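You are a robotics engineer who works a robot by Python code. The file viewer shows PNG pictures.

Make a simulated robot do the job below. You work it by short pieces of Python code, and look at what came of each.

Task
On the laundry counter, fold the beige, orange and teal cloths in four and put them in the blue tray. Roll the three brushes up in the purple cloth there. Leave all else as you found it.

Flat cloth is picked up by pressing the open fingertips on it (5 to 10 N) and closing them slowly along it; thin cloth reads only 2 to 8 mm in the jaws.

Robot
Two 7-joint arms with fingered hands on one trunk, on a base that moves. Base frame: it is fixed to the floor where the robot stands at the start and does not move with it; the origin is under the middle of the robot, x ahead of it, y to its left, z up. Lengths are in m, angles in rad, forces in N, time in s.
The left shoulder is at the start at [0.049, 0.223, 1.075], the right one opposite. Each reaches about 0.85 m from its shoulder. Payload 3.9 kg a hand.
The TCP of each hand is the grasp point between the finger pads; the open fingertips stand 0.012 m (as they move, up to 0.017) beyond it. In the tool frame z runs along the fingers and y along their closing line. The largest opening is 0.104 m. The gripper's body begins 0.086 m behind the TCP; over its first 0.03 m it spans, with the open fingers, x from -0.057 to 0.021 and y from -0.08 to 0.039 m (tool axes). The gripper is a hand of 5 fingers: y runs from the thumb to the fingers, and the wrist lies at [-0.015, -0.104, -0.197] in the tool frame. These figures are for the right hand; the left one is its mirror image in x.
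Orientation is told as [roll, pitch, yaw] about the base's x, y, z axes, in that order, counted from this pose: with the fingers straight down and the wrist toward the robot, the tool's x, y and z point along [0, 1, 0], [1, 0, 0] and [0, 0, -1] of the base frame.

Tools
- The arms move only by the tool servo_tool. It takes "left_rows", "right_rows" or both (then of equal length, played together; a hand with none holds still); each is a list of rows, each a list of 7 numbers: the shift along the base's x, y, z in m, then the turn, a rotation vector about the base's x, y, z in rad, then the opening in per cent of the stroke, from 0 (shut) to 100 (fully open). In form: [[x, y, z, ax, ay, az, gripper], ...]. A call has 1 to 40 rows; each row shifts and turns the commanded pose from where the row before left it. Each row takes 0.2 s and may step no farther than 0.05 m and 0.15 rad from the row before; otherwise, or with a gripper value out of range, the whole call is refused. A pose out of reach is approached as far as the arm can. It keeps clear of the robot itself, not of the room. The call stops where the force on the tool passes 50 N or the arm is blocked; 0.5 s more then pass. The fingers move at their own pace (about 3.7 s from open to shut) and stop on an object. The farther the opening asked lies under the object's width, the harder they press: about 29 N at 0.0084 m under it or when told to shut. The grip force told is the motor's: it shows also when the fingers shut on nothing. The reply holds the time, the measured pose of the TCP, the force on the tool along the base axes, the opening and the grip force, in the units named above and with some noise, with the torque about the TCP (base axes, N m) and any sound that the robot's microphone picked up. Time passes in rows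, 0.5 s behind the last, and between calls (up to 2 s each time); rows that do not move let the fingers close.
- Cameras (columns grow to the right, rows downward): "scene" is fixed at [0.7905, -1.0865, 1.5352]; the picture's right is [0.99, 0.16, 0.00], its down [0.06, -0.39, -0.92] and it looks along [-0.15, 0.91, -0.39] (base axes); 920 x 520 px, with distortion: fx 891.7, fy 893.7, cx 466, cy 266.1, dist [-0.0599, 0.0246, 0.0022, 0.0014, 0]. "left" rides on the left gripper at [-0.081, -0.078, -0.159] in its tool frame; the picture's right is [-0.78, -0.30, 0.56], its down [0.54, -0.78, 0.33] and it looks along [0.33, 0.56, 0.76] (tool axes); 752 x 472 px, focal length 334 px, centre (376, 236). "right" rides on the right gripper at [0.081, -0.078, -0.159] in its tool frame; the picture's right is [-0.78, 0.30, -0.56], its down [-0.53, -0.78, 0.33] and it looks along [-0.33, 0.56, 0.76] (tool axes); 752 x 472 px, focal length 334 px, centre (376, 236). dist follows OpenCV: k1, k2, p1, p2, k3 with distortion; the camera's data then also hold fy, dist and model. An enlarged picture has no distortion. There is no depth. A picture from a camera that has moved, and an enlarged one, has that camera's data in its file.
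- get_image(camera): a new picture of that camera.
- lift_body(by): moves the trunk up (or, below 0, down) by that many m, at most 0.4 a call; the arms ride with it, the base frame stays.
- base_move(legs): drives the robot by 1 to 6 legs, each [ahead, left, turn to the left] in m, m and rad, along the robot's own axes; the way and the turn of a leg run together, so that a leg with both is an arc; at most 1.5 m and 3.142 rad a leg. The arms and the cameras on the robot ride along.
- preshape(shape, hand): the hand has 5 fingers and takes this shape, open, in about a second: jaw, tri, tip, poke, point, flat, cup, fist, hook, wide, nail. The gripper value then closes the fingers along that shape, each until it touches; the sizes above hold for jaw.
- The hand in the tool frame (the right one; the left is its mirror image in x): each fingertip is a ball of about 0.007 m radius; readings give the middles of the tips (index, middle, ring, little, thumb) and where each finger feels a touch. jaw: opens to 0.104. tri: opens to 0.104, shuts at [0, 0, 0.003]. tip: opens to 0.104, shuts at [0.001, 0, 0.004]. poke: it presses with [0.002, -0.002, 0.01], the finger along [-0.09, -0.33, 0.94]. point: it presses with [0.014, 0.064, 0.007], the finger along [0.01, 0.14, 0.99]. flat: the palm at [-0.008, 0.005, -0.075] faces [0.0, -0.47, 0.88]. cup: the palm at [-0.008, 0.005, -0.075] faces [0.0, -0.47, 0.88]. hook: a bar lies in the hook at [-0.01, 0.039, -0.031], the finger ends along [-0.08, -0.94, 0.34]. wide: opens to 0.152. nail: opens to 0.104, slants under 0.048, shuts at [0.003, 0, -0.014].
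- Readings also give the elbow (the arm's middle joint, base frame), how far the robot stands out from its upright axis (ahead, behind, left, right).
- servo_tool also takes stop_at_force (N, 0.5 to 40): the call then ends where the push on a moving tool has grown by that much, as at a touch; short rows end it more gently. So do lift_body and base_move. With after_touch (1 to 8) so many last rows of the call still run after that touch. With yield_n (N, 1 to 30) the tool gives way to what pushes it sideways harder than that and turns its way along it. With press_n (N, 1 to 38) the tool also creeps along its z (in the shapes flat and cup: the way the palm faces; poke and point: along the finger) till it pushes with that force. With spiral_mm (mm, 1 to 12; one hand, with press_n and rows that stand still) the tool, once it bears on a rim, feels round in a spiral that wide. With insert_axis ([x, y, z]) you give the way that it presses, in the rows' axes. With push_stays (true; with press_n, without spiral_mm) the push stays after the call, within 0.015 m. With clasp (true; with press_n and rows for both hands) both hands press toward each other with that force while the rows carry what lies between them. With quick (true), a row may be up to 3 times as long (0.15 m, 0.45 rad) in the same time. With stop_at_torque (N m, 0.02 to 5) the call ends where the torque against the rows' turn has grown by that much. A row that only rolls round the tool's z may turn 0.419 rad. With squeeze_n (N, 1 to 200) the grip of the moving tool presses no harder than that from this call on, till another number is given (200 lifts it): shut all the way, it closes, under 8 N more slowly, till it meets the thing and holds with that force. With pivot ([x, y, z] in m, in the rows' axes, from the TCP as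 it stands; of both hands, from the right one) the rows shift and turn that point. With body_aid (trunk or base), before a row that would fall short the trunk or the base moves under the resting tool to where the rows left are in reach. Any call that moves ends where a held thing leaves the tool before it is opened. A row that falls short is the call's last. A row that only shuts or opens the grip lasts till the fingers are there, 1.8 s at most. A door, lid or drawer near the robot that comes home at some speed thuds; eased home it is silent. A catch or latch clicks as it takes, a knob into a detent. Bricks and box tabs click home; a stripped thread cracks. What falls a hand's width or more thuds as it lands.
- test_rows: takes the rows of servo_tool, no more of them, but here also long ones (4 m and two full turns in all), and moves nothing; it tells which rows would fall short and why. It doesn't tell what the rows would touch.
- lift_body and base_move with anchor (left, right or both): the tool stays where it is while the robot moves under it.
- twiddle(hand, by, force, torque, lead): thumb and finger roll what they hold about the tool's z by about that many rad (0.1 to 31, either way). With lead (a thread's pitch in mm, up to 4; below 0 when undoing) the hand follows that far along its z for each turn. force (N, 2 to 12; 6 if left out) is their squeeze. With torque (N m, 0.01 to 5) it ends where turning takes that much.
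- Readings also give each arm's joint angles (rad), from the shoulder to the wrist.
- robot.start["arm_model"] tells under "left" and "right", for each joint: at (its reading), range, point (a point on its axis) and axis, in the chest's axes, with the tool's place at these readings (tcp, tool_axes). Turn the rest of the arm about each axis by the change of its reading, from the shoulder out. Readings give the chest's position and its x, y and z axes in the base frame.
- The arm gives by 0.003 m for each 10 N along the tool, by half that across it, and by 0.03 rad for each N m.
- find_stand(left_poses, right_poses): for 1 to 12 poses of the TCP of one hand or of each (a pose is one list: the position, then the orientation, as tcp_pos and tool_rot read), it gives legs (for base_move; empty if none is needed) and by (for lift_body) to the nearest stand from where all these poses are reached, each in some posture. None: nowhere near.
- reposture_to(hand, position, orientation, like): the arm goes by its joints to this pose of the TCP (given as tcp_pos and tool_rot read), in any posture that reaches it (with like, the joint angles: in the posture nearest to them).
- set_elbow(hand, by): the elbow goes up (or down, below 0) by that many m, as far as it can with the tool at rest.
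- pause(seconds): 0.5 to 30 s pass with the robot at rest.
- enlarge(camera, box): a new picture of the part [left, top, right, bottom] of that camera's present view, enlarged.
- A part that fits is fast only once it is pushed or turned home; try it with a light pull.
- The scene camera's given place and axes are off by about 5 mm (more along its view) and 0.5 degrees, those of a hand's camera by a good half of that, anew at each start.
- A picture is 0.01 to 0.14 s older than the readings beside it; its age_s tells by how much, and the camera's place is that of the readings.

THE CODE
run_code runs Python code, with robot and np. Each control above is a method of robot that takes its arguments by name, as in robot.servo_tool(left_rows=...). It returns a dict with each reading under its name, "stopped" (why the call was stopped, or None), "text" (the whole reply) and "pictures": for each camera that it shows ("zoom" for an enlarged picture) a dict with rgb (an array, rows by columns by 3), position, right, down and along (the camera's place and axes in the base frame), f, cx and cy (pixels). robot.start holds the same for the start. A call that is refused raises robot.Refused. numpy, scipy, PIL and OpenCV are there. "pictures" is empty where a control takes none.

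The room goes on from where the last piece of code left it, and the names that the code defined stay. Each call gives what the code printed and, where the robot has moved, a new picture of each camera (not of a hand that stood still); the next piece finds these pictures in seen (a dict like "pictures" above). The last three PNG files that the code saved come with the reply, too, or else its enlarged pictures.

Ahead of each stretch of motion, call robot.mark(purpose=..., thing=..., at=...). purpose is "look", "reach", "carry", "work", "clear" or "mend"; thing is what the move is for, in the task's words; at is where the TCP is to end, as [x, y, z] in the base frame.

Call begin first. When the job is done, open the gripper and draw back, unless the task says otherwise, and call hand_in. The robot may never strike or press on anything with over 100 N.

Request:
begin()

```text
The code runs in /workdir/runs/start0.
time: 0.0
left_tcp_pos: [0.5118, 0.3609, 1.1447]
left_tool_rot: [0.0, 0.0, 0.002]
left_force: [0.0, 0.0, 0.0]
left_wrist_torque: [0.0, 0.0, 0.0]
left_width: 0.1036
left_grasp_force: 0.1
left_shape: jaw
left_fingertips: [[-0.0055, 0.0583, 0.0034], [0.011, 0.0592, 0.0047], [0.0288, 0.0605, 0.0002], [0.0427, 0.0574, -0.0183], [-0.0002, -0.0588, 0.0018]]
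left_joint angles: [2.065, 1.052, -1.173, 1.578, 1.429, -1.717, 0.489]
left_elbow: [0.213, 0.499, 1.145]
right_tcp_pos: [0.2911, -0.3574, 1.1246]
right_tool_rot: [0.0, 0.0, 0.0]
right_force: [0.0, 0.0, 0.0]
right_wrist_torque: [0.0, 0.0, 0.0]
right_width: 0.1036
right_grasp_force: 0.1
right_shape: jaw
right_fingertips: [[0.0066, 0.0579, 0.0032], [-0.011, 0.0582, 0.0041], [-0.0286, 0.059, -0.0001], [-0.043, 0.0568, -0.0189], [-0.0002, -0.0588, 0.0022]]
right_joint angles: [0.881, 1.772, 0.208, 2.208, -1.223, 1.695, -2.471]
right_elbow: [0.016, -0.543, 1.139]
trunk travel left (down, up): [-0.197, 0.194]
robot x, y, heading: [0.0006, -0.0004, -0.003]
stands out: [0.59, 0.42, 0.57, 0.62]
chest position: [0.0095, -0.0001, 1.08]
chest axes: [[0.9908, 0.0, -0.1356], [0.0, 1.0, 0.0001], [0.1356, -0.0001, 0.9908]]
at 0 s; pictures: scene, right, left
```

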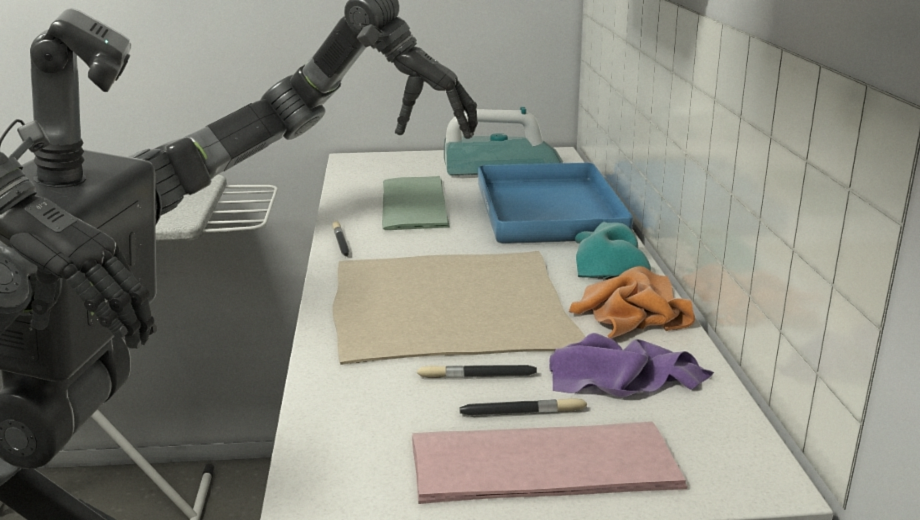

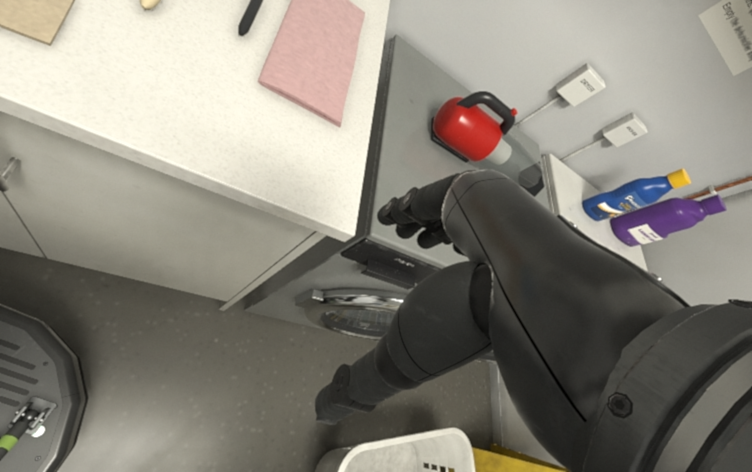

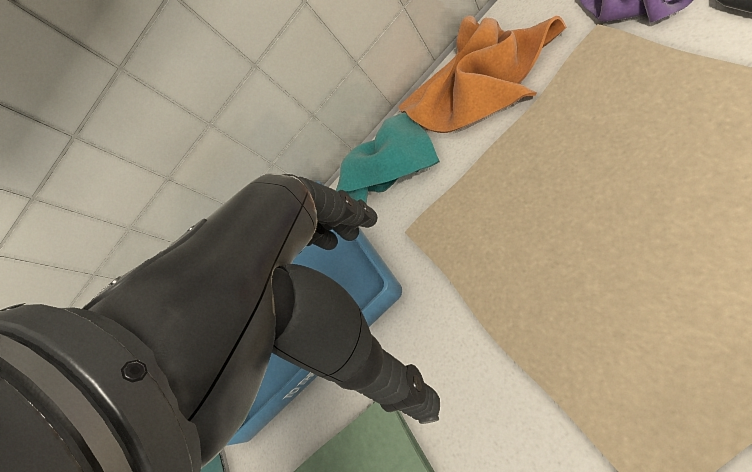

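```python
import numpy as np, cv2
from PIL import Image
print(robot.start.keys())
for k,v in robot.start['pictures'].items():
    print(k,{a:b for a,b in v.items() if a!='rgb'})
print(robot.start['arm_model'])
r=robot.enlarge(camera='scene',box=[520,180,760,420])
print(r['text'])
Image.fromarray(r['pictures']['zoom']['rgb']).save('z1.png')
print({a:b for a,b in r['pictures']['zoom'].items() if a!='rgb'}, r['pictures']['zoom']['rgb'].shape)
r=robot.enlarge(camera='scene',box=[300,90,680,290])
Image.fromarray(r['pictures']['zoom']['rgb']).save('z2.png')
r=robot.enlarge(camera='scene',box=[300,290,720,520])
Image.fromarray(r['pictures']['zoom']['rgb']).save('z3.png')
```

```text
dict_keys(['stopped', 'text', 'time', 'left_tcp_pos', 'left_tool_rot', 'left_force', 'left_wrist_torque', 'left_width', 'left_grasp_force', 'left_shape', 'left_fingertips', 'left_joint angles', 'left_elbow', 'right_tcp_pos', 'right_tool_rot', 'right_force', 'right_wrist_torque', 'right_width', 'right_grasp_force', 'right_shape', 'right_fingertips', 'right_joint angles', 'right_elbow', 'trunk travel left (down, up)', 'robot x, y, heading', 'stands out', 'chest position', 'chest axes', 'pictures', 'arm_model'])
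scene {'position': array([ 0.7905, -1.0865,  1.5352]), 'right': array([0.9866, 0.1629, 0.    ]), 'down': array([ 0.0636, -0.3852, -0.9206]), 'along': array([-0.15  ,  0.9083, -0.3905]), 'f': 891.7, 'cx': 466.0, 'cy': 266.1, 'fy': 893.7, 'dist': array([-0.0599,  0.0246,  0.0022,  0.0014,  0.    ]), 'model': 'radial', 'age_s': 0.065}
right {'position': array([ 0.2129, -0.2765,  1.2842]), 'right': array([ 0.2964, -0.777 ,  0.5554]), 'down': array([-0.7773, -0.5341, -0.3324]), 'along': array([ 0.555 , -0.3332, -0.7623]), 'f': 333.9, 'cx': 376.0, 'cy': 236.0, 'age_s': 0.023}
left {'position': array([0.4339, 0.2802, 1.3036]), 'right': array([-0.2955, -0.7755, -0.5578]), 'down': array([-0.7775,  0.5345, -0.3313]), 'along': array([ 0.5551,  0.3359, -0.761 ]), 'f': 333.9, 'cx': 376.0, 'cy': 236.0, 'age_s': 0.036}
{'left': {'at': [2.06438, 1.05331, -1.17269, 1.57848, 1.42925, -1.71688, 0.48782], 'range': [[-1.15192, 2.96706], [-0.40143, 2.56563], [-2.56563, 2.56563], [0.03491, 2.51327], [-2.86234, 2.86234], [-2.00713, 2.00713], [-3.00197, 3.00197]], 'point': [[0.0397, 0.1537, 0.0006], [0.0397, 0.2232, 0.0006], [0.0825, 0.3086, 0.0236], [0.1928, 0.4988, 0.0918], [0.2517, 0.4713, 0.1662], [0.3583, 0.3762, 0.3141], [0.3971, 0.3762, 0.2751]], 'axis': [[0.0, -1.0, 0.0001], [-0.474, 0.0001, 0.8805], [-0.4356, -0.8691, -0.2344], [0.7336, -0.1919, -0.6519], [-0.5182, 0.4627, -0.7193], [-0.3317, -0.8839, -0.3296], [-0.7045, -0.0002, 0.7097]], 'slides': [False, False, False, False, False, False, False], 'tcp': [0.4885, 0.3612, 0.1328], 'tool_axes': [[-0.001, 1.0, -0.0007], [0.9908, 0.0011, 0.1355], [0.1355, -0.0006, -0.9908]]}, 'right': {'at': [0.88174, 1.77099, 0.20857, 2.20819, -1.22417, 1.69506, -2.47156], 'range': [[-1.15192, 2.96706], [-0.40143, 2.56563], [-2.56563, 2.56563], [0.03491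, 2.51327], [-2.86234, 2.86234], [-2.00713, 2.00713], [-3.00197, 3.00197]], 'point': [[0.0397, -0.1534, 0.0006], [0.0397, -0.2229, 0.0006], [0.0246, -0.3192, 0.013], [-0.0013, -0.5432, 0.0597], [0.0468, -0.4988, 0.1338], [0.1424, -0.372, 0.2644], [0.1811, -0.3721, 0.2254]], 'axis': [[0.0, -1.0, 0.0001], [-0.6356, -0.0001, -0.772], [-0.1535, -0.98, 0.1265], [-0.8718, 0.1946, 0.4496], [0.4652, 0.6164, 0.6353], [-0.4406, 0.7837, -0.4378], [0.7042, -0.0007, -0.71]], 'slides': [False, False, False, False, False, False, False], 'tcp': [0.2726, -0.3572, 0.0831], 'tool_axes': [[0.0004, 1.0, -0.0006], [0.9908, -0.0003, 0.1352], [0.1352, -0.0007, -0.9908]]}}
2.15 times; it has an f, cx and cy of its own
{'position': array([ 0.7905, -1.0865,  1.5352]), 'right': array([0.9866, 0.1629, 0.    ]), 'down': array([ 0.0636, -0.3852, -0.9206]), 'along': array([-0.15  ,  0.9083, -0.3905]), 'f': 1915.2, 'cx': 84.3, 'cy': 186.1, 'age_s': 0.065} (518, 920, 3)
at 0 s; pictures: z1.png, z2.png, z3.png
```

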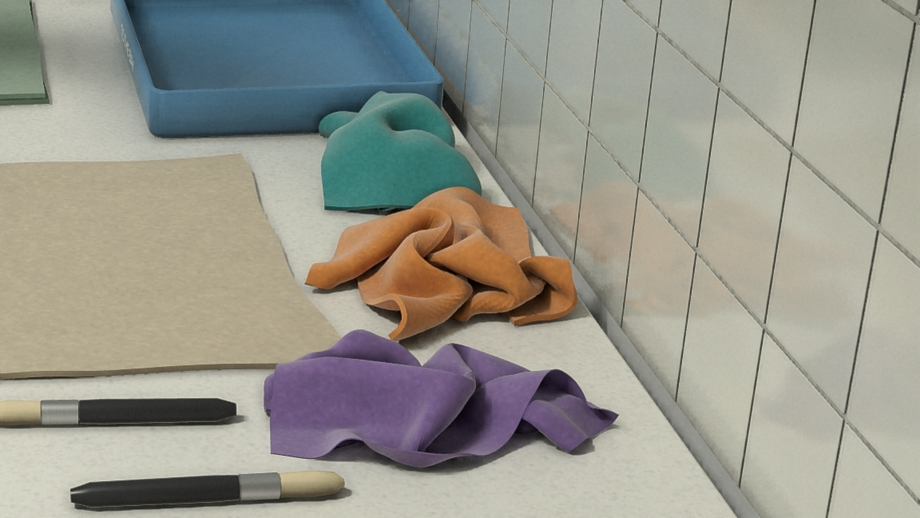

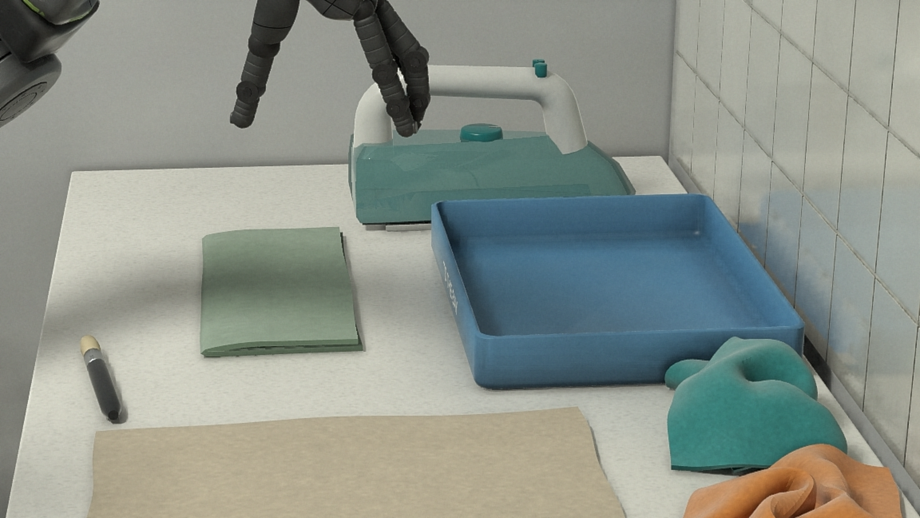

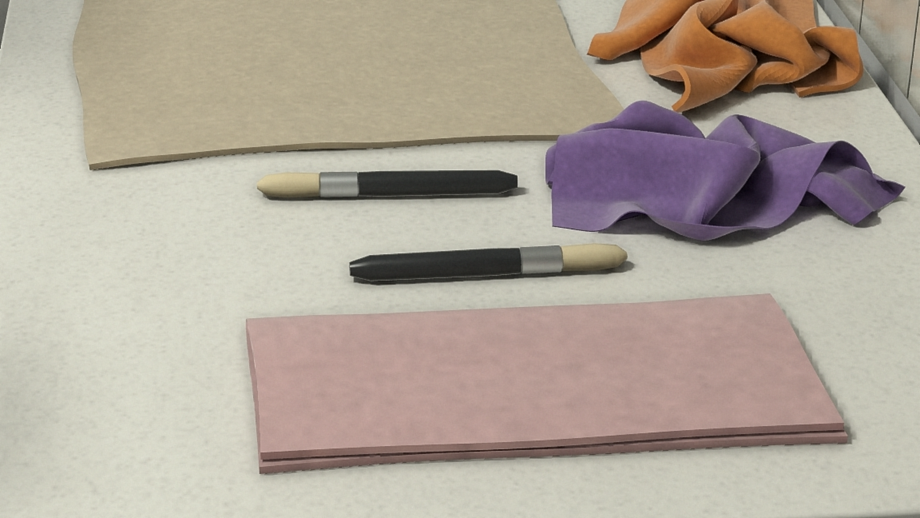

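```python
def ray(cam,uv):
    u,v=uv
    if 'dist' in cam and cam.get('dist') is not None:
        K=np.array([[cam['f'],0,cam['cx']],[0,cam.get('fy',cam['f']),cam['cy']],[0,0,1]])
        x,y=cv2.undistortPoints(np.array([[[u,v]]],float),K,np.array(cam['dist'],float))[0,0]
    else:
        x=(u-cam['cx'])/cam['f'];y=(v-cam['cy'])/cam['f']
    d=np.array(cam['along'])+x*np.array(cam['right'])+y*np.array(cam['down'])
    return np.array(cam['position']),d/np.linalg.norm(d)
def onz(cam,uv,z):
    o,d=ray(cam,uv); return o+d*(z-o[2])/d[2]
def tri(*obs):
    A=np.zeros((3,3));b=np.zeros(3);R=[]
    for cam,uv in obs:
        o,d=ray(cam,uv);M=np.eye(3)-np.outer(d,d);A+=M;b+=M@o;R.append((o,M))
    p=np.linalg.solve(A,b)
    return p,[round(float(np.linalg.norm(M@(p-o))),4) for o,M in R]
def proj(cam,P):
    P=np.asarray(P,float);q=P-np.array(cam['position'])
    X=q@np.array(cam['right']);Y=q@np.array(cam['down']);Z=q@np.array(cam['along'])
    x=X/Z;y=Y/Z
    if cam.get('dist') is not None:
        k1,k2,p1,p2,k3=cam['dist'];r2=x*x+y*y;c=1+k1*r2+k2*r2**2+k3*r2**3
        x,y=x*c+2*p1*x*y+p2*(r2+2*x*x),y*c+p1*(r2+2*y*y)+2*p2*x*y
    u=cam['f']*x+cam['cx'];v=cam.get('fy',cam['f'])*y+cam['cy']
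    u=np.where(Z>0,u,-1e4)
    return np.stack([u,v],-1)
S0=robot.start['pictures']
sc,rc,lc=S0['scene'],S0['right'],S0['left']
print(tri((sc,(541.5,251.5)),(lc,(406,233))))
print(tri((sc,(340,362)),(rc,(50,44))))
print(tri((sc,(419,502)),(rc,(258,81))))
print(tri((sc,(413,434)),(rc,(258,81))))
print(tri((sc,(419,502)),(rc,(340,126))))
print(tri((sc,(689,487)),(rc,(365,12))))
print(tri((sc,(577,277)),(lc,(439,162))))
print(tri((sc,(569,310)),(lc,(535,95))))
```

```text
(array([0.68128634, 0.40085975, 0.93271372]), [0.0014, 0.0014])
(array([ 0.44032516, -0.04268255,  0.92942359]), [0.0004, 0.0004])
(array([ 0.60314894, -0.20035184,  0.86414234]), [0.0299, 0.0299])
(array([ 0.57688011, -0.19130439,  0.92388335]), [0.0005, 0.0005])
(array([ 0.61067391, -0.31382228,  0.92067018]), [0.0003, 0.0003])
(array([ 0.90267568, -0.24362929,  0.92379164]), [0.0002, 0.0002])
(array([0.75133064, 0.31357264, 0.92729265]), [0.0011, 0.0011])
(array([0.74508721, 0.17153495, 0.93179554]), [0.0002, 0.0002])
at 0 s; pictures: none, as the robot has not moved
```

```python
def topview(cam,z=0.925,xr=(0.25,1.05),yr=(-0.5,0.95),ppm=800,grid=0.1,name=None,pts=None):
    H=int((xr[1]-xr[0])*ppm);W=int((yr[1]-yr[0])*ppm)
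    ii,jj=np.mgrid[0:H,0:W]
    P=np.stack([xr[1]-ii/ppm,yr[1]-jj/ppm,np.full(ii.shape,z)],-1)
    uv=proj(cam,P).astype(np.float32)
    im=cv2.remap(np.ascontiguousarray(cam['rgb']),uv[...,0],uv[...,1],cv2.INTER_CUBIC)
    im0=im.copy()
    if grid:
        for x in np.arange(np.ceil(xr[0]/grid-1e-6)*grid,xr[1],grid):
            i=int(round((xr[1]-x)*ppm));cv2.line(im,(0,i),(W,i),(255,0,0),1)
        for y in np.arange(np.ceil(yr[0]/grid-1e-6)*grid,yr[1],grid):
            j=int(round((yr[1]-y)*ppm));cv2.line(im,(j,0),(j,H),(255,0,0),1)
        im=cv2.addWeighted(im,0.35,im0,0.65,0)
        for x in np.arange(np.ceil(xr[0]/grid-1e-6)*grid,xr[1],grid):
            i=int(round((xr[1]-x)*ppm));cv2.putText(im,'%.2f'%x,(2,i-2),0,0.4,(255,0,0),1)
        for y in np.arange(np.ceil(yr[0]/grid-1e-6)*grid,yr[1],grid):
            j=int(round((yr[1]-y)*ppm));cv2.putText(im,'%.2f'%y,(j+2,12),0,0.4,(255,0,0),1)
    if pts is not None:
        for p in pts:
            cv2.circle(im,(int((yr[1]-p[1])*ppm),int((xr[1]-p[0])*ppm)),3,(0,0,255),-1)
    if name: Image.fromarray(im).save(name)
    return im
topview(sc,name='t1.png',yr=(-0.45,1.15));topview(lc,name='t2.png',yr=(-0.45,1.15));topview(rc,name='t3.png',yr=(-0.6,1.0));
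```

```text
at 0 s; pictures: t1.png, t2.png, t3.png
```

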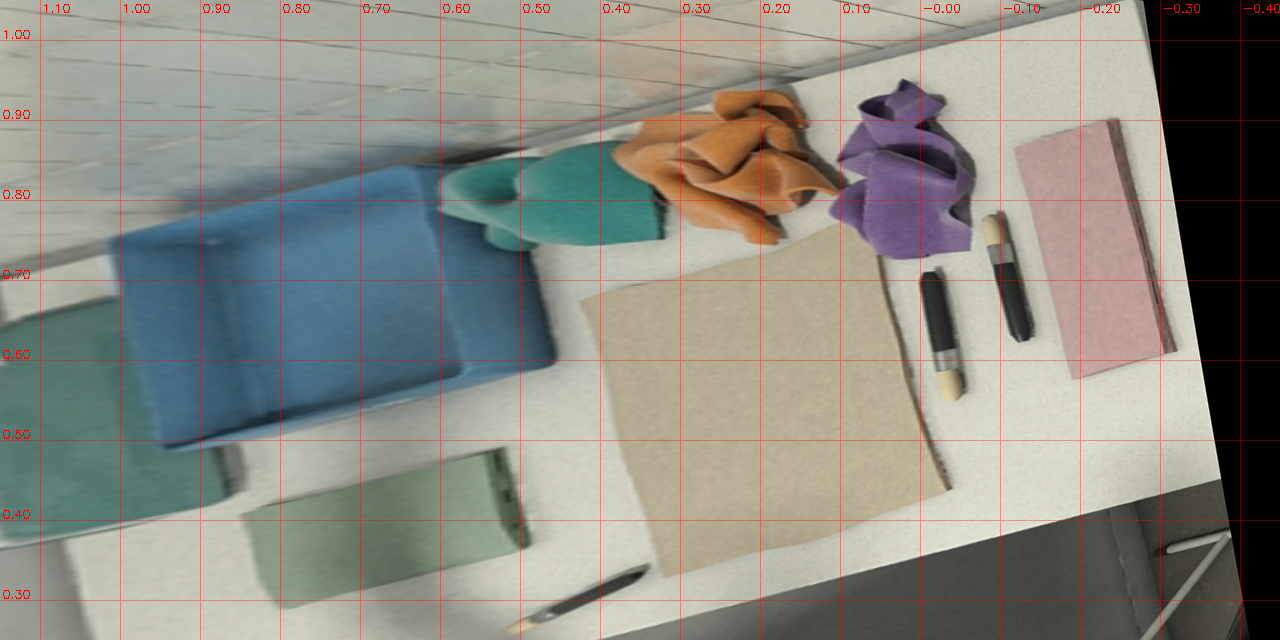

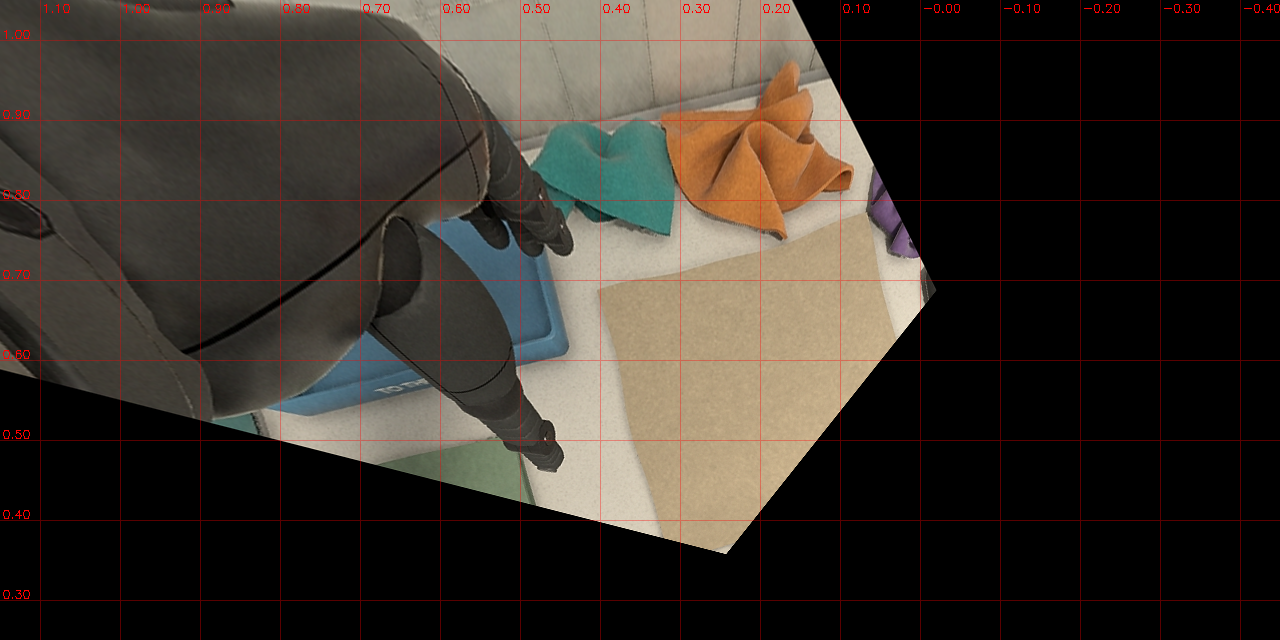

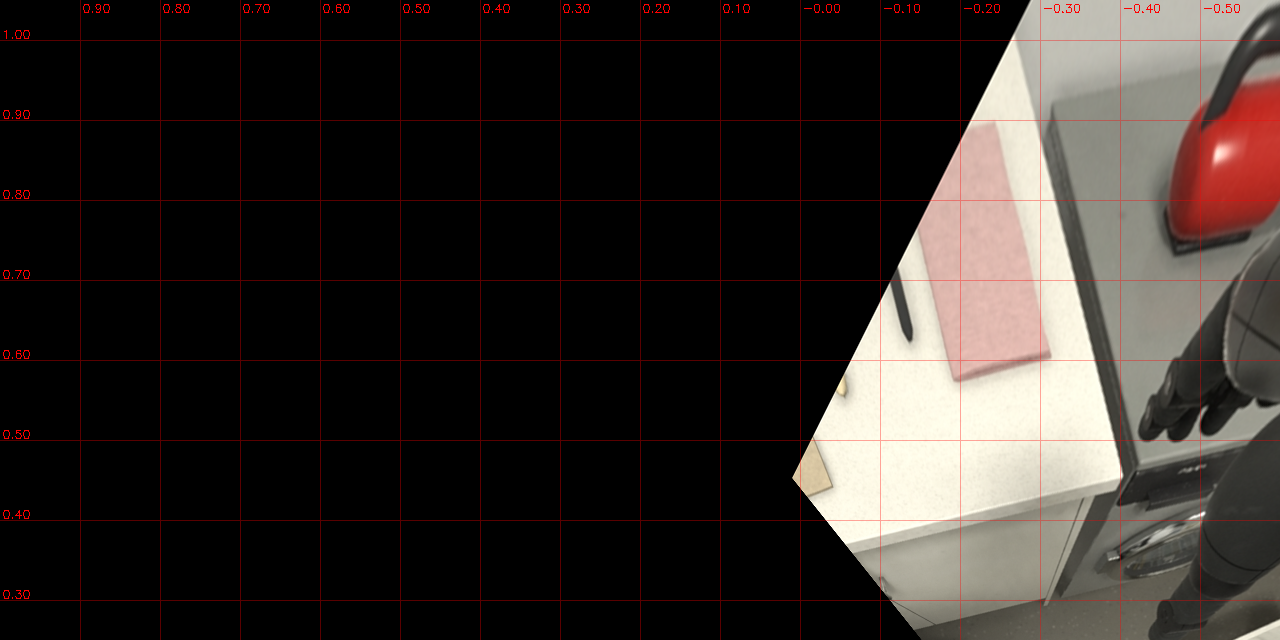

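```python
ZC=0.92
a=onz(sc,(329,154),ZC);b=onz(sc,(261,518),ZC);c=onz(rc,(354,236),ZC);d=onz(rc,(0,97),ZC)
print(a,b,c,d)
TH=np.arctan2(b[0]-a[0],a[1]-b[1]);print(TH,np.arctan2(c[0]-d[0],d[1]-c[1]))
TH=0.255
U=np.array([np.cos(TH),np.sin(TH),0]);V=np.array([-np.sin(TH),np.cos(TH),0]);Z=np.array([0,0,1.])
def B(u,v,z=0): return u*U+v*V+z*Z
def C(p): p=np.asarray(p,float); return np.stack([p@U,p@V,p[...,2]],-1)
for p in (a,b,c,d): print(C(p))
def topc(cam,z=0.925,ur=(0.3,1.0),vr=(-0.55,0.95),ppm=800,grid=0.1,name=None,pts=None):
    H=int((ur[1]-ur[0])*ppm);W=int((vr[1]-vr[0])*ppm)
    ii,jj=np.mgrid[0:H,0:W]
    P=(ur[1]-ii/ppm)[...,None]*U+(vr[1]-jj/ppm)[...,None]*V+z*Z
    uv=proj(cam,P).astype(np.float32)
    im=cv2.remap(np.ascontiguousarray(cam['rgb']),uv[...,0],uv[...,1],cv2.INTER_CUBIC)
    im0=im.copy()
    if grid:
        xs=np.arange(np.ceil(ur[0]/grid-1e-6)*grid,ur[1],grid);ys=np.arange(np.ceil(vr[0]/grid-1e-6)*grid,vr[1],grid)
        for x in xs:
            i=int(round((ur[1]-x)*ppm));cv2.line(im,(0,i),(W,i),(255,0,0),1)
        for y in ys:
            j=int(round((vr[1]-y)*ppm));cv2.line(im,(j,0),(j,H),(255,0,0),1)
        im=cv2.addWeighted(im,0.3,im0,0.7,0)
        for x in xs:
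            i=int(round((ur[1]-x)*ppm));cv2.putText(im,'%.2f'%x,(2,i-2),0,0.4,(255,0,0),1)
        for y in ys:
            j=int(round((vr[1]-y)*ppm));cv2.putText(im,'%.2f'%y,(j+2,12),0,0.4,(255,0,0),1)
    if pts is not None:
        for p in pts:
            cv2.circle(im,(int((vr[1]-p[1])*ppm),int((ur[1]-p[0])*ppm)),3,(0,0,255),-1)
    if name: Image.fromarray(im).save(name)
    return im
topc(sc,name='t1.png');topc(lc,name='t2.png')
for nm,l,r_ in [('beige near',[[*B(0.42,0.21,0.93),0,0,TH]],[[*B(0.43,-0.13,0.93),0,0,TH]]),
               ('beige far',[[*B(0.75,0.21,0.93),0,0,TH]],[[*B(0.75,-0.13,0.93),0,0,TH]]),
               ('both',[[*B(0.42,0.21,0.93),0,0,TH],[*B(0.75,0.21,0.93),0,0,TH]],[[*B(0.43,-0.13,0.93),0,0,TH],[*B(0.75,-0.13,0.93),0,0,TH]]),
               ('tray',[[*B(0.83,0.49,0.94),0,0,TH]],None),
               ('back',[[*B(0.9,0.1,0.94),0,0,TH]],None)]:
    try:
        kw={}
        if l: kw['left_poses']=[[float(x) for x in p] for p in l]
        if r_: kw['right_poses']=[[float(x) for x in p] for p in r_]
        o=robot.find_stand(**kw);print(nm,o['text'])
    except Exception as e: print(nm,e)
```

```text
[0.09555499 1.00111539 0.92      ] [ 0.4500415  -0.36762651  0.92      ] [ 0.45701051 -0.40506049  0.92      ] [ 0.37171877 -0.05375343  0.92      ]
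0.25341907376418765 0.23817570091095447
[0.34499181 0.94463931 0.92      ]
[ 0.34275654 -0.46925959  0.92      ]
[ 0.34005764 -0.50724098  0.92      ]
[ 0.34613955 -0.14577958  0.92      ]
beige near legs: []
by: 0.1
beige far legs: [[0.075, 0.075, 0.0], [0.0, 0.0, 0.262]]
by: -0.1
both legs: [[0.15, -0.15, 0.0], [0.0, 0.0, 0.262]]
by: 0.0
tray legs: [[0.075, 0.15, 0.0], [0.0, 0.0, -0.262]]
by: 0.0
back legs: [[0.075, 0.15, 0.0], [0.0, 0.0, -0.524]]
by: -0.1
at 0 s; pictures: scene, t1.png, t2.png
```

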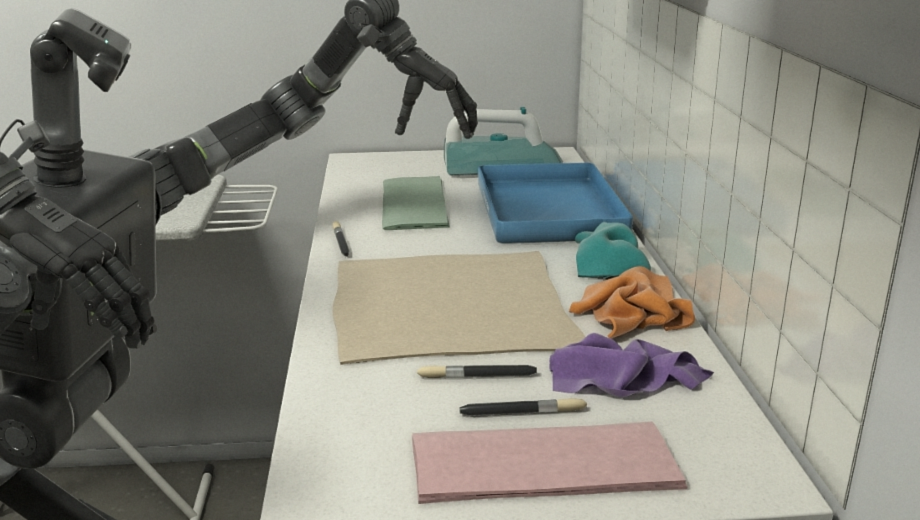

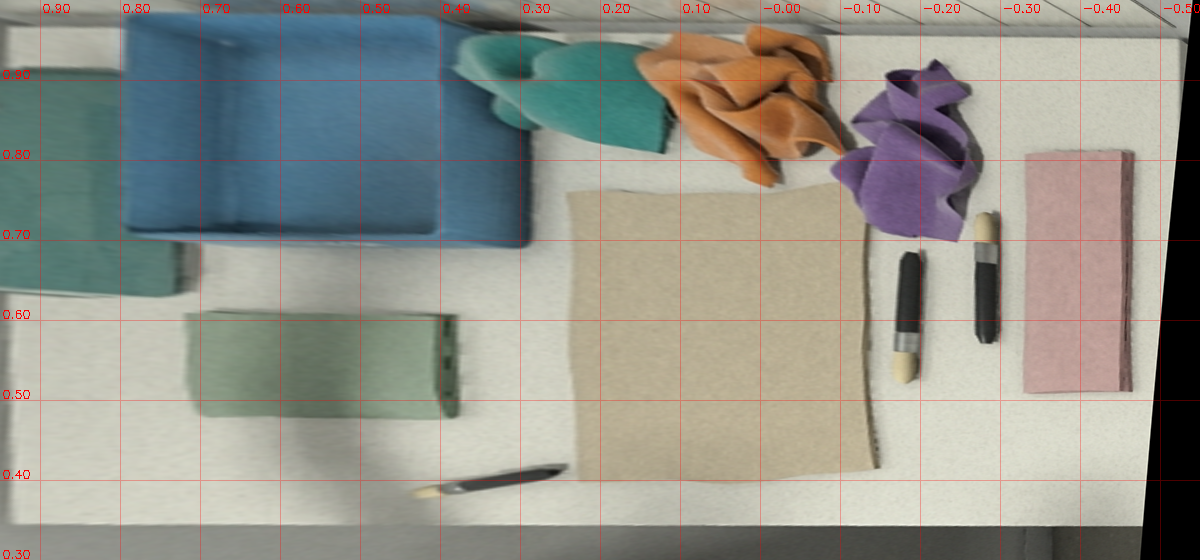

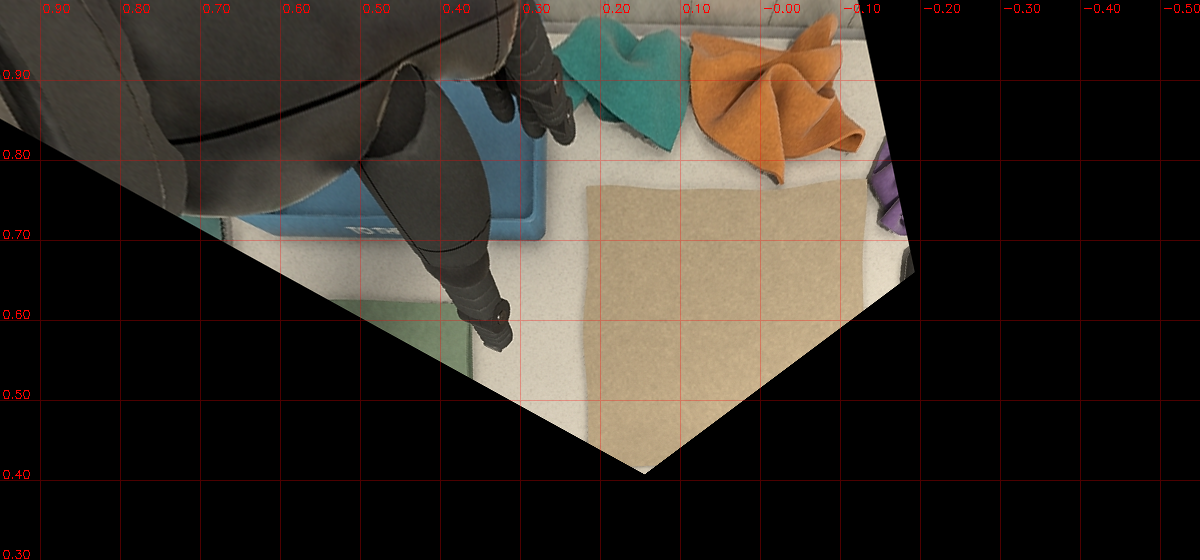

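```python
for pitch in (0,-0.4,-0.8):
    for x in (0.65,0.72,0.76,0.80,0.84,0.88,0.92):
        o=robot.find_stand(left_poses=[[x,0.223,0.93,0,pitch,0]])
        print(pitch,x,o.get('legs'),o.get('by'))
for z in (0.05,0.15,0.25,0.35):
    print(z,[np.round(onz(rc,p,z)[:2],3).tolist() for p in [(0,303),(45,325),(80,358),(87,400),(75,440),(55,470)]])
print([np.round(C(onz(rc,p,0.0)),3).tolist() for p in [(0,248),(100,275),(220,302)]])
print([np.round(C(onz(rc,p,0.1)),3).tolist() for p in [(0,248),(100,275),(220,302)]])
r=robot.enlarge(camera='scene',box=[0,200,360,520])
Image.fromarray(r['pictures']['zoom']['rgb']).save('z1.png')
r=robot.enlarge(camera='left',box=[300,0,640,230])
Image.fromarray(r['pictures']['zoom']['rgb']).save('z2.png')
r=robot.enlarge(camera='right',box=[0,120,400,472])
Image.fromarray(r['pictures']['zoom']['rgb']).save('z3.png')
```

```text
0 0.65 [] 0.0
0 0.72 [[0.075, 0.0, 0.0]] 0.0
0 0.76 [[0.075, 0.0, 0.0], [0.0, 0.0, -0.262]] 0.0
0 0.8 [[0.075, 0.0, 0.0], [0.0, 0.0, -0.262]] -0.1
0 0.84 [[0.075, 0.0, 0.0], [0.0, 0.0, -0.524]] -0.1
0 0.88 [[0.075, 0.075, 0.0], [0.0, 0.0, -1.047]] 0.0
0 0.92 [[0.075, 0.15, 0.0], [0.0, 0.0, -1.047]] 0.0
-0.4 0.65 [] 0.0
-0.4 0.72 [] 0.0
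-0.4 0.76 [] -0.1
-0.4 0.8 [[0.075, 0.0, 0.0]] 0.0
-0.4 0.84 [[0.075, 0.0, 0.0]] -0.1
-0.4 0.88 [[0.075, 0.0, 0.0], [0.0, 0.0, -0.262]] -0.1
-0.4 0.92 [[0.075, 0.0, 0.0], [0.0, 0.0, -0.524]] -0.1
-0.8 0.65 [] 0.0
-0.8 0.72 [] 0.0
-0.8 0.76 [] 0.0
-0.8 0.8 [] -0.1
-0.8 0.84 [[0.075, 0.0, 0.0]] 0.0
-0.8 0.88 [[0.075, 0.0, 0.0]] -0.1
-0.8 0.92 [[0.075, 0.0, 0.0], [0.0, 0.0, -0.262]] -0.1
0.05 [[0.268, 0.092], [0.26, -0.017], [0.22, -0.133], [0.14, -0.209], [0.055, -0.242], [-0.009, -0.245]]
0.15 [[0.264, 0.062], [0.257, -0.038], [0.22, -0.144], [0.146, -0.214], [0.068, -0.245], [0.009, -0.247]]
0.25 [[0.259, 0.033], [0.253, -0.059], [0.219, -0.156], [0.152, -0.22], [0.081, -0.248], [0.027, -0.25]]
0.35 [[0.255, 0.003], [0.249, -0.08], [0.218, -0.168], [0.158, -0.225], [0.094, -0.25], [0.045, -0.252]]
[[0.429, 0.098, 0.0], [0.416, -0.134, 0.0], [0.414, -0.486, 0.0]]
[[0.406, 0.065, 0.1], [0.394, -0.149, 0.1], [0.392, -0.473, 0.1]]
at 0 s; pictures: scene, z1.png, z2.png, z3.png
```

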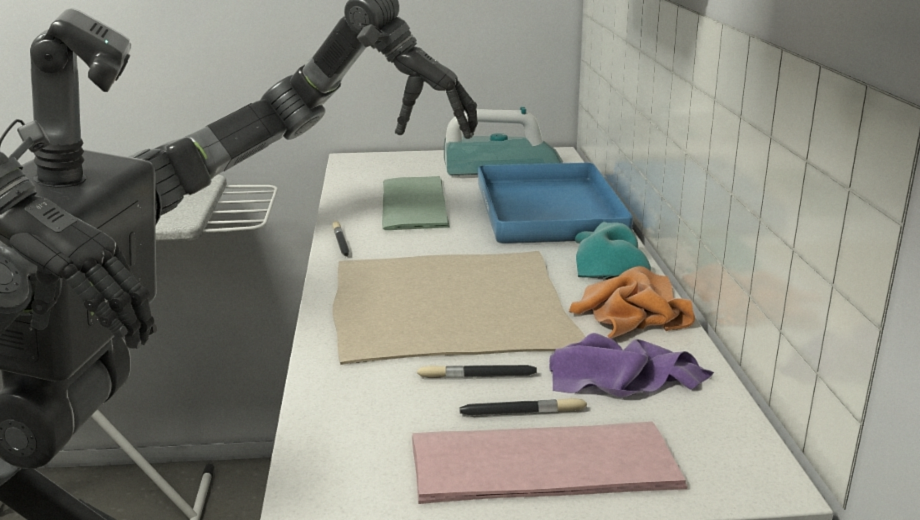

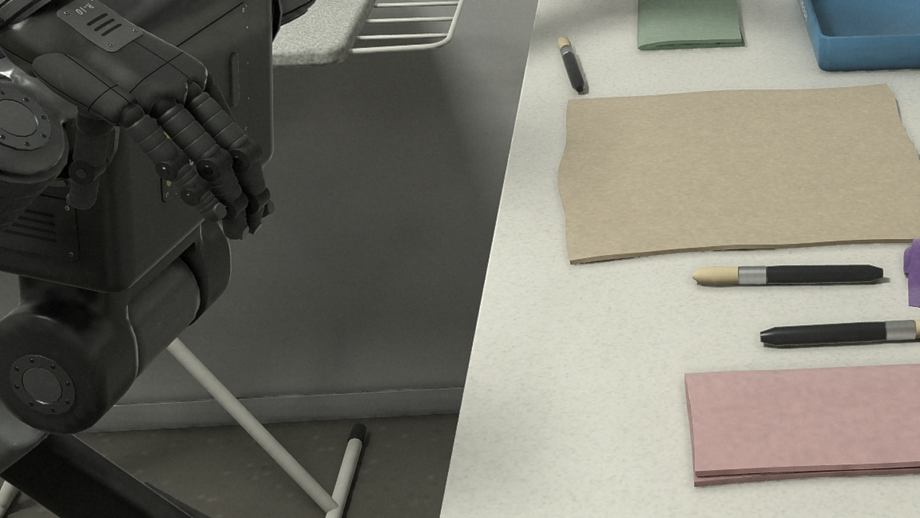

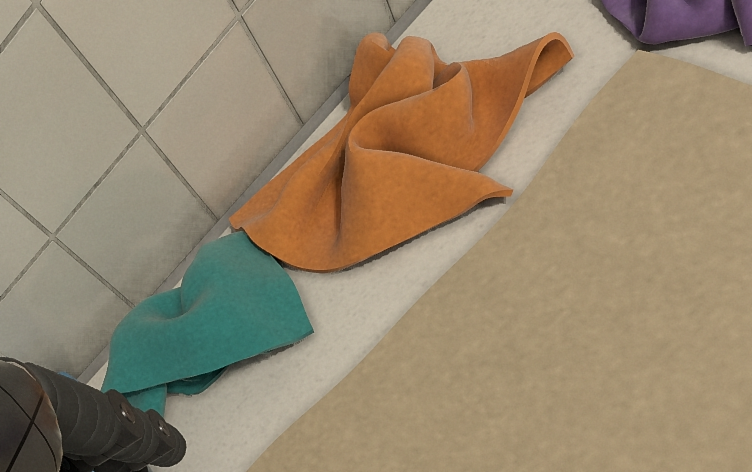

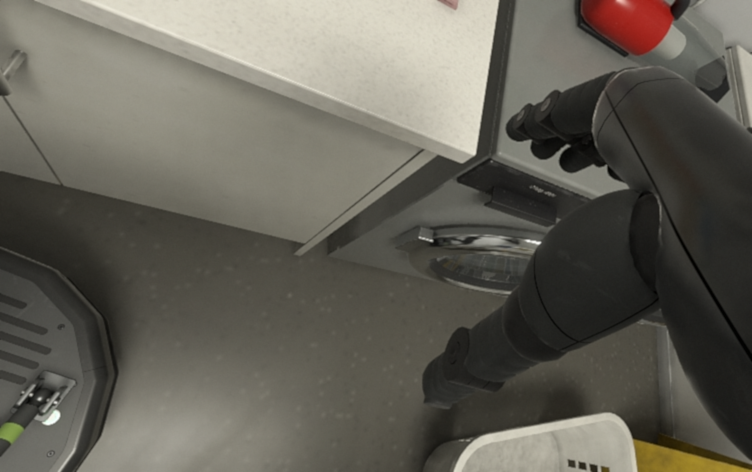

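```python
from scipy.spatial.transform import Rotation as Rot
from scipy.optimize import least_squares
AM=robot.start['arm_model']
R0=np.array([[0,1,0],[1,0,0],[0,0,-1.]]).T
def Rrpy(rpy): return Rot.from_euler('xyz',rpy).as_matrix()@R0
def rpyR(R): return Rot.from_matrix(R@R0.T).as_euler('xyz')
def fk(hand,q):
    m=AM[hand];R=np.eye(3);t=np.zeros(3);pts=[]
    for i in range(7):
        p=np.array(m['point'][i]);a=np.array(m['axis'][i]);a=a/np.linalg.norm(a)
        pts.append(R@p+t)
        th=q[i]-m['at'][i];K=np.array([[0,-a[2],a[1]],[a[2],0,-a[0]],[-a[1],a[0],0]])
        Ri=np.eye(3)+np.sin(th)*K+(1-np.cos(th))*K@K
        t=t+R@(p-Ri@p);R=R@Ri
    return R@np.array(m['tcp'])+t,R@np.array(m['tool_axes']).T,np.array(pts)
def chest_of(st): return np.array(st['chest position']),np.array(st['chest axes']).T
def chest_at(u,v,head=TH,z=1.08,pitch=0.136,dx=0.009):
    Rz=Rot.from_euler('z',head).as_matrix()
    return B(u,v,z)+Rz@np.array([dx,0,0]),Rz@Rot.from_euler('y',pitch).as_matrix()
def ik(hand,p,R,chest,q0,w=0.003):
    cp,cR=chest;pl=cR.T@(p-cp);Rl=cR.T@R
    rg=np.array(AM[hand]['range']);q0=np.clip(np.array(q0,float),rg[:,0]+0.031,rg[:,1]-0.031)
    def f(q):
        a,b,_=fk(hand,q)
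        return np.r_[a-pl,0.2*Rot.from_matrix(b@Rl.T).as_rotvec(),w*(q-q0)]
    s=least_squares(f,q0,bounds=(rg[:,0]+0.03,rg[:,1]-0.03))
    a,b,pts=fk(hand,s.x)
    return s.x,float(np.linalg.norm(s.fun[:6])),cR@pts[3]+cp
def Rc(yaw=0,pitch=0,roll=0):
    "tool rotation: yaw about z (from the counter's u), then pitch about v (below 0: fingers point ahead), roll about u"
    return Rot.from_rotvec(roll*U).as_matrix()@Rot.from_rotvec(pitch*V).as_matrix()@Rot.from_euler('z',yaw+TH).as_matrix()@R0
st=robot.start
ch=chest_of(st)
for h in ('left','right'):
    a,b,_=fk(h,st[h+'_joint angles']);print(ch[1]@a+ch[0])
for ub in (0.03,0.07):
  ch=chest_at(ub,0.04)
  for h,s,v in (('left',-1,0.195),('right',1,-0.115)):
    for yaw in (0,0.4,0.8,1.57):
        q=st[h+'_joint angles'];out=[]
        for u,z,p in ((0.43,1.0,0),(0.43,0.935,0),(0.6,1.05,0),(0.76,0.95,0),(0.76,0.95,-0.3)):
            q,e,el=ik(h,B(u,v,z),Rc(s*yaw,p),ch,q);out.append((round(e,3),np.round(C(el),2).tolist()))
        print(ub,h,yaw,out)
print(C(onz(sc,(205,467),0.02)),C(onz(sc,(190,518),0.02)),C(onz(sc,(265,228),0.85)),C(onz(sc,(265,228),0.9)),C(onz(rc,(460,432),0.3)),C(onz(rc,(350,445),0.3)))
```

```text
[0.51171878 0.36062605 1.14564254]
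[ 0.29070614 -0.35726482  1.12509376]
0.03 left 0 [(0.0, [0.3, 0.5, 1.12]), (0.0, [0.3, 0.51, 1.09]), (0.0, [0.34, 0.45, 1.13]), (0.0, [0.39, 0.35, 1.09]), (0.0, [0.37, 0.41, 1.07])]
0.03 left 0.4 [(0.0, [0.27, 0.53, 1.11]), (0.0, [0.26, 0.54, 1.08]), (0.0, [0.33, 0.46, 1.12]), (0.0, [0.39, 0.36, 1.09]), (0.0, [0.37, 0.42, 1.06])]
0.03 left 0.8 [(0.0, [0.25, 0.54, 1.09]), (0.0, [0.24, 0.55, 1.07]), (0.0, [0.34, 0.46, 1.11]), (0.0, [0.4, 0.32, 1.1]), (0.0, [0.37, 0.4, 1.06])]
0.03 left 1.57 [(0.0, [0.29, 0.52, 1.06]), (0.0, [0.27, 0.53, 1.03]), (0.0, [0.37, 0.41, 1.11]), (0.047, [0.4, 0.28, 1.11]), (0.007, [0.4, 0.28, 1.11])]
0.03 right 0 [(0.0, [0.18, -0.36, 1.33]), (0.0, [0.23, -0.36, 1.31]), (0.0, [0.29, -0.35, 1.26]), (0.057, [0.35, -0.35, 1.16]), (0.031, [0.35, -0.35, 1.15])]
0.03 right 0.4 [(0.0, [0.17, -0.4, 1.3]), (0.0, [0.21, -0.41, 1.27]), (0.0, [0.28, -0.37, 1.26]), (0.051, [0.35, -0.35, 1.15]), (0.021, [0.35, -0.35, 1.15])]
0.03 right 0.8 [(0.0, [0.18, -0.43, 1.27]), (0.0, [0.21, -0.42, 1.26]), (0.023, [0.32, -0.39, 1.15]), (0.075, [0.35, -0.35, 1.15]), (0.038, [0.35, -0.35, 1.15])]
0.03 right 1.57 [(0.085, [0.34, -0.34, 0.97]), (0.09, [0.23, -0.41, 1.26]), (0.152, [0.24, -0.36, 1.29]), (0.072, [0.4, -0.22, 1.08]), (0.048, [0.4, -0.22, 1.08])]
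0.07 left 0 [(0.0, [0.33, 0.51, 1.13]), (0.014, [0.34, 0.51, 1.1]), (0.0, [0.37, 0.46, 1.14]), (0.0, [0.42, 0.39, 1.09]), (0.0, [0.4, 0.43, 1.07])]
0.07 left 0.4 [(0.0, [0.3, 0.54, 1.11]), (0.009, [0.29, 0.54, 1.08]), (0.0, [0.36, 0.48, 1.12]), (0.0, [0.42, 0.4, 1.08]), (0.0, [0.39, 0.45, 1.06])]
0.07 left 0.8 [(0.0, [0.27, 0.55, 1.1]), (0.0, [0.26, 0.56, 1.07]), (0.0, [0.36, 0.48, 1.11]), (0.0, [0.42, 0.39, 1.08]), (0.0, [0.39, 0.44, 1.05])]
0.07 left 1.57 [(0.0, [0.3, 0.53, 1.07]), (0.0, [0.29, 0.54, 1.04]), (0.0, [0.39, 0.44, 1.1]), (0.02, [0.44, 0.28, 1.11]), (0.0, [0.43, 0.37, 1.08])]
0.07 right 0 [(0.0, [0.2, -0.37, 1.33]), (0.014, [0.26, -0.36, 1.31]), (0.0, [0.3, -0.36, 1.29]), (0.033, [0.39, -0.35, 1.16]), (0.008, [0.39, -0.35, 1.15])]
0.07 right 0.4 [(0.0, [0.19, -0.41, 1.3]), (0.009, [0.24, -0.41, 1.28]), (0.0, [0.29, -0.38, 1.27]), (0.025, [0.39, -0.35, 1.16]), (0.0, [0.38, -0.36, 1.15])]
0.07 right 0.8 [(0.0, [0.33, -0.42, 0.99]), (0.0, [0.29, -0.44, 0.96]), (0.008, [0.37, -0.4, 1.1]), (0.055, [0.4, -0.35, 1.14]), (0.023, [0.38, -0.35, 1.18])]
0.07 right 1.57 [(0.064, [0.38, -0.35, 0.96]), (0.081, [0.36, -0.35, 0.93]), (0.142, [0.37, -0.39, 1.1]), (0.156, [0.37, -0.33, 1.23]), (0.054, [0.42, -0.28, 1.16])]
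[-0.06078824  0.9147447   0.02      ] [-0.06118083  0.68893563  0.02      ] [0.21770422 0.61182713 0.85      ] [0.23763774 0.4759111  0.9       ] [ 0.08240413 -1.3547758   0.3       ] [ 0.03023538 -0.90271507  0.3       ]
at 0 s; pictures: none, as the robot has not moved
```

```python
from scipy.interpolate import PchipInterpolator, CubicSpline
from scipy.spatial.transform import Slerp
ST=dict(robot.start)
def upd(o):
    for k,v in o.items():
        if k not in ('pictures',): ST[k]=v
    return o
def pose(h): return np.array(ST[h+'_tcp_pos'],float),Rrpy(ST[h+'_tool_rot'])
GR={'left':100.,'right':100.}
def show(o=None,hands=('left','right')):
    if o is not None: print('t',o.get('time'),'stopped:',o.get('stopped'), [ (k,o[k]) for k in o if 'sound' in k or 'touch' in k or 'heard' in k])
    for h in hands:
        p,R=pose(h)
        e=Rot.from_matrix(Rot.from_euler('z',-TH).as_matrix()@R@R0.T).as_euler('xyz')
        print(h,'uvz',np.round(C(p),4),'rpy',np.round(e,2),'F',np.round(C(ST[h+'_force']),1),'w',ST[h+'_width'],'g',ST[h+'_grasp_force'],'elb',np.round(C(ST[h+'_elbow']),2),'q',np.round(ST[h+'_joint angles'],2))
def mark(purpose,thing,at): robot.mark(purpose=purpose,thing=thing,at=[round(float(x),4) for x in at])
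def mirror(q): return [q[0],q[1],-q[2],q[3],-q[4],-q[5],-q[6]]
a,b,_=fk('right',mirror(st['left_joint angles']));print(a,b)
tgt=B(0.05,0.04)
mark('reach','beige cloth',B(0.56,0.40,1.145))
o=upd(robot.base_move(legs=[[float(tgt[0]),float(tgt[1]),TH+0.003]]))
print(o['text']);show(o)
```

```text
[-0.14733947 -0.60005181  0.27543107] [[-0.06999965  0.75347683 -0.65370507]
 [-0.92585348  0.19485869  0.32379951]
 [ 0.37134337  0.62790646  0.6839501 ]]
time: 1.8
left_tcp_pos: [0.4323, 0.5384, 1.1444]
left_tool_rot: [0.0, 0.002, 0.264]
left_force: [-0.1, -0.3, 0.2]
left_wrist_torque: [0.04, 0.0, 0.03]
left_width: 0.1036
left_grasp_force: 0.2
left_shape: jaw
left_fingertips: [[-0.0055, 0.0583, 0.0034], [0.011, 0.0592, 0.0047], [0.0288, 0.0605, 0.0002], [0.0427, 0.0574, -0.0183], [-0.0002, -0.0588, 0.0018]]
left_joint angles: [2.065, 1.052, -1.173, 1.578, 1.429, -1.717, 0.487]
left_elbow: [0.108, 0.593, 1.145]
right_tcp_pos: [0.4054, -0.2128, 1.125]
right_tool_rot: [0.0, 0.002, 0.262]
right_force: [-0.2, 0.1, -0.1]
right_wrist_torque: [0.01, -0.04, -0.01]
right_width: 0.1036
right_grasp_force: 0.0
right_shape: jaw
right_fingertips: [[0.0066, 0.0579, 0.0032], [-0.011, 0.0582, 0.0041], [-0.0286, 0.059, -0.0001], [-0.043, 0.0568, -0.0189], [-0.0002, -0.0588, 0.0022]]
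right_joint angles: [0.878, 1.773, 0.209, 2.206, -1.223, 1.693, -2.473]
right_elbow: [0.187, -0.464, 1.14]
trunk travel left (down, up): [-0.197, 0.194]
robot x, y, heading: [0.0313, 0.0595, 0.258]
stands out: [0.59, 0.42, 0.57, 0.62]
chest position: [0.0405, 0.0593, 1.08]
chest axes: [[0.9569, 0.2566, -0.1358], [-0.259, 0.9659, -0.0004], [0.1311, 0.0355, 0.9907]]
t 1.8 stopped: None []
left uvz [0.5541 0.4119 1.1444] rpy [0.   0.   0.01] F [-0.2 -0.3  0.2] w 0.1036 g 0.2 elb [0.25 0.55 1.14] q [ 2.06  1.05 -1.17  1.58  1.43 -1.72  0.49]
right uvz [ 0.3386 -0.3082  1.125 ] rpy [0.   0.   0.01] F [-0.2  0.1 -0.1] w 0.1036 g 0.0 elb [ 0.06 -0.5   1.14] q [ 0.88  1.77  0.21  2.21 -1.22  1.69 -2.47]
at 2 s; pictures: scene, right, left
```

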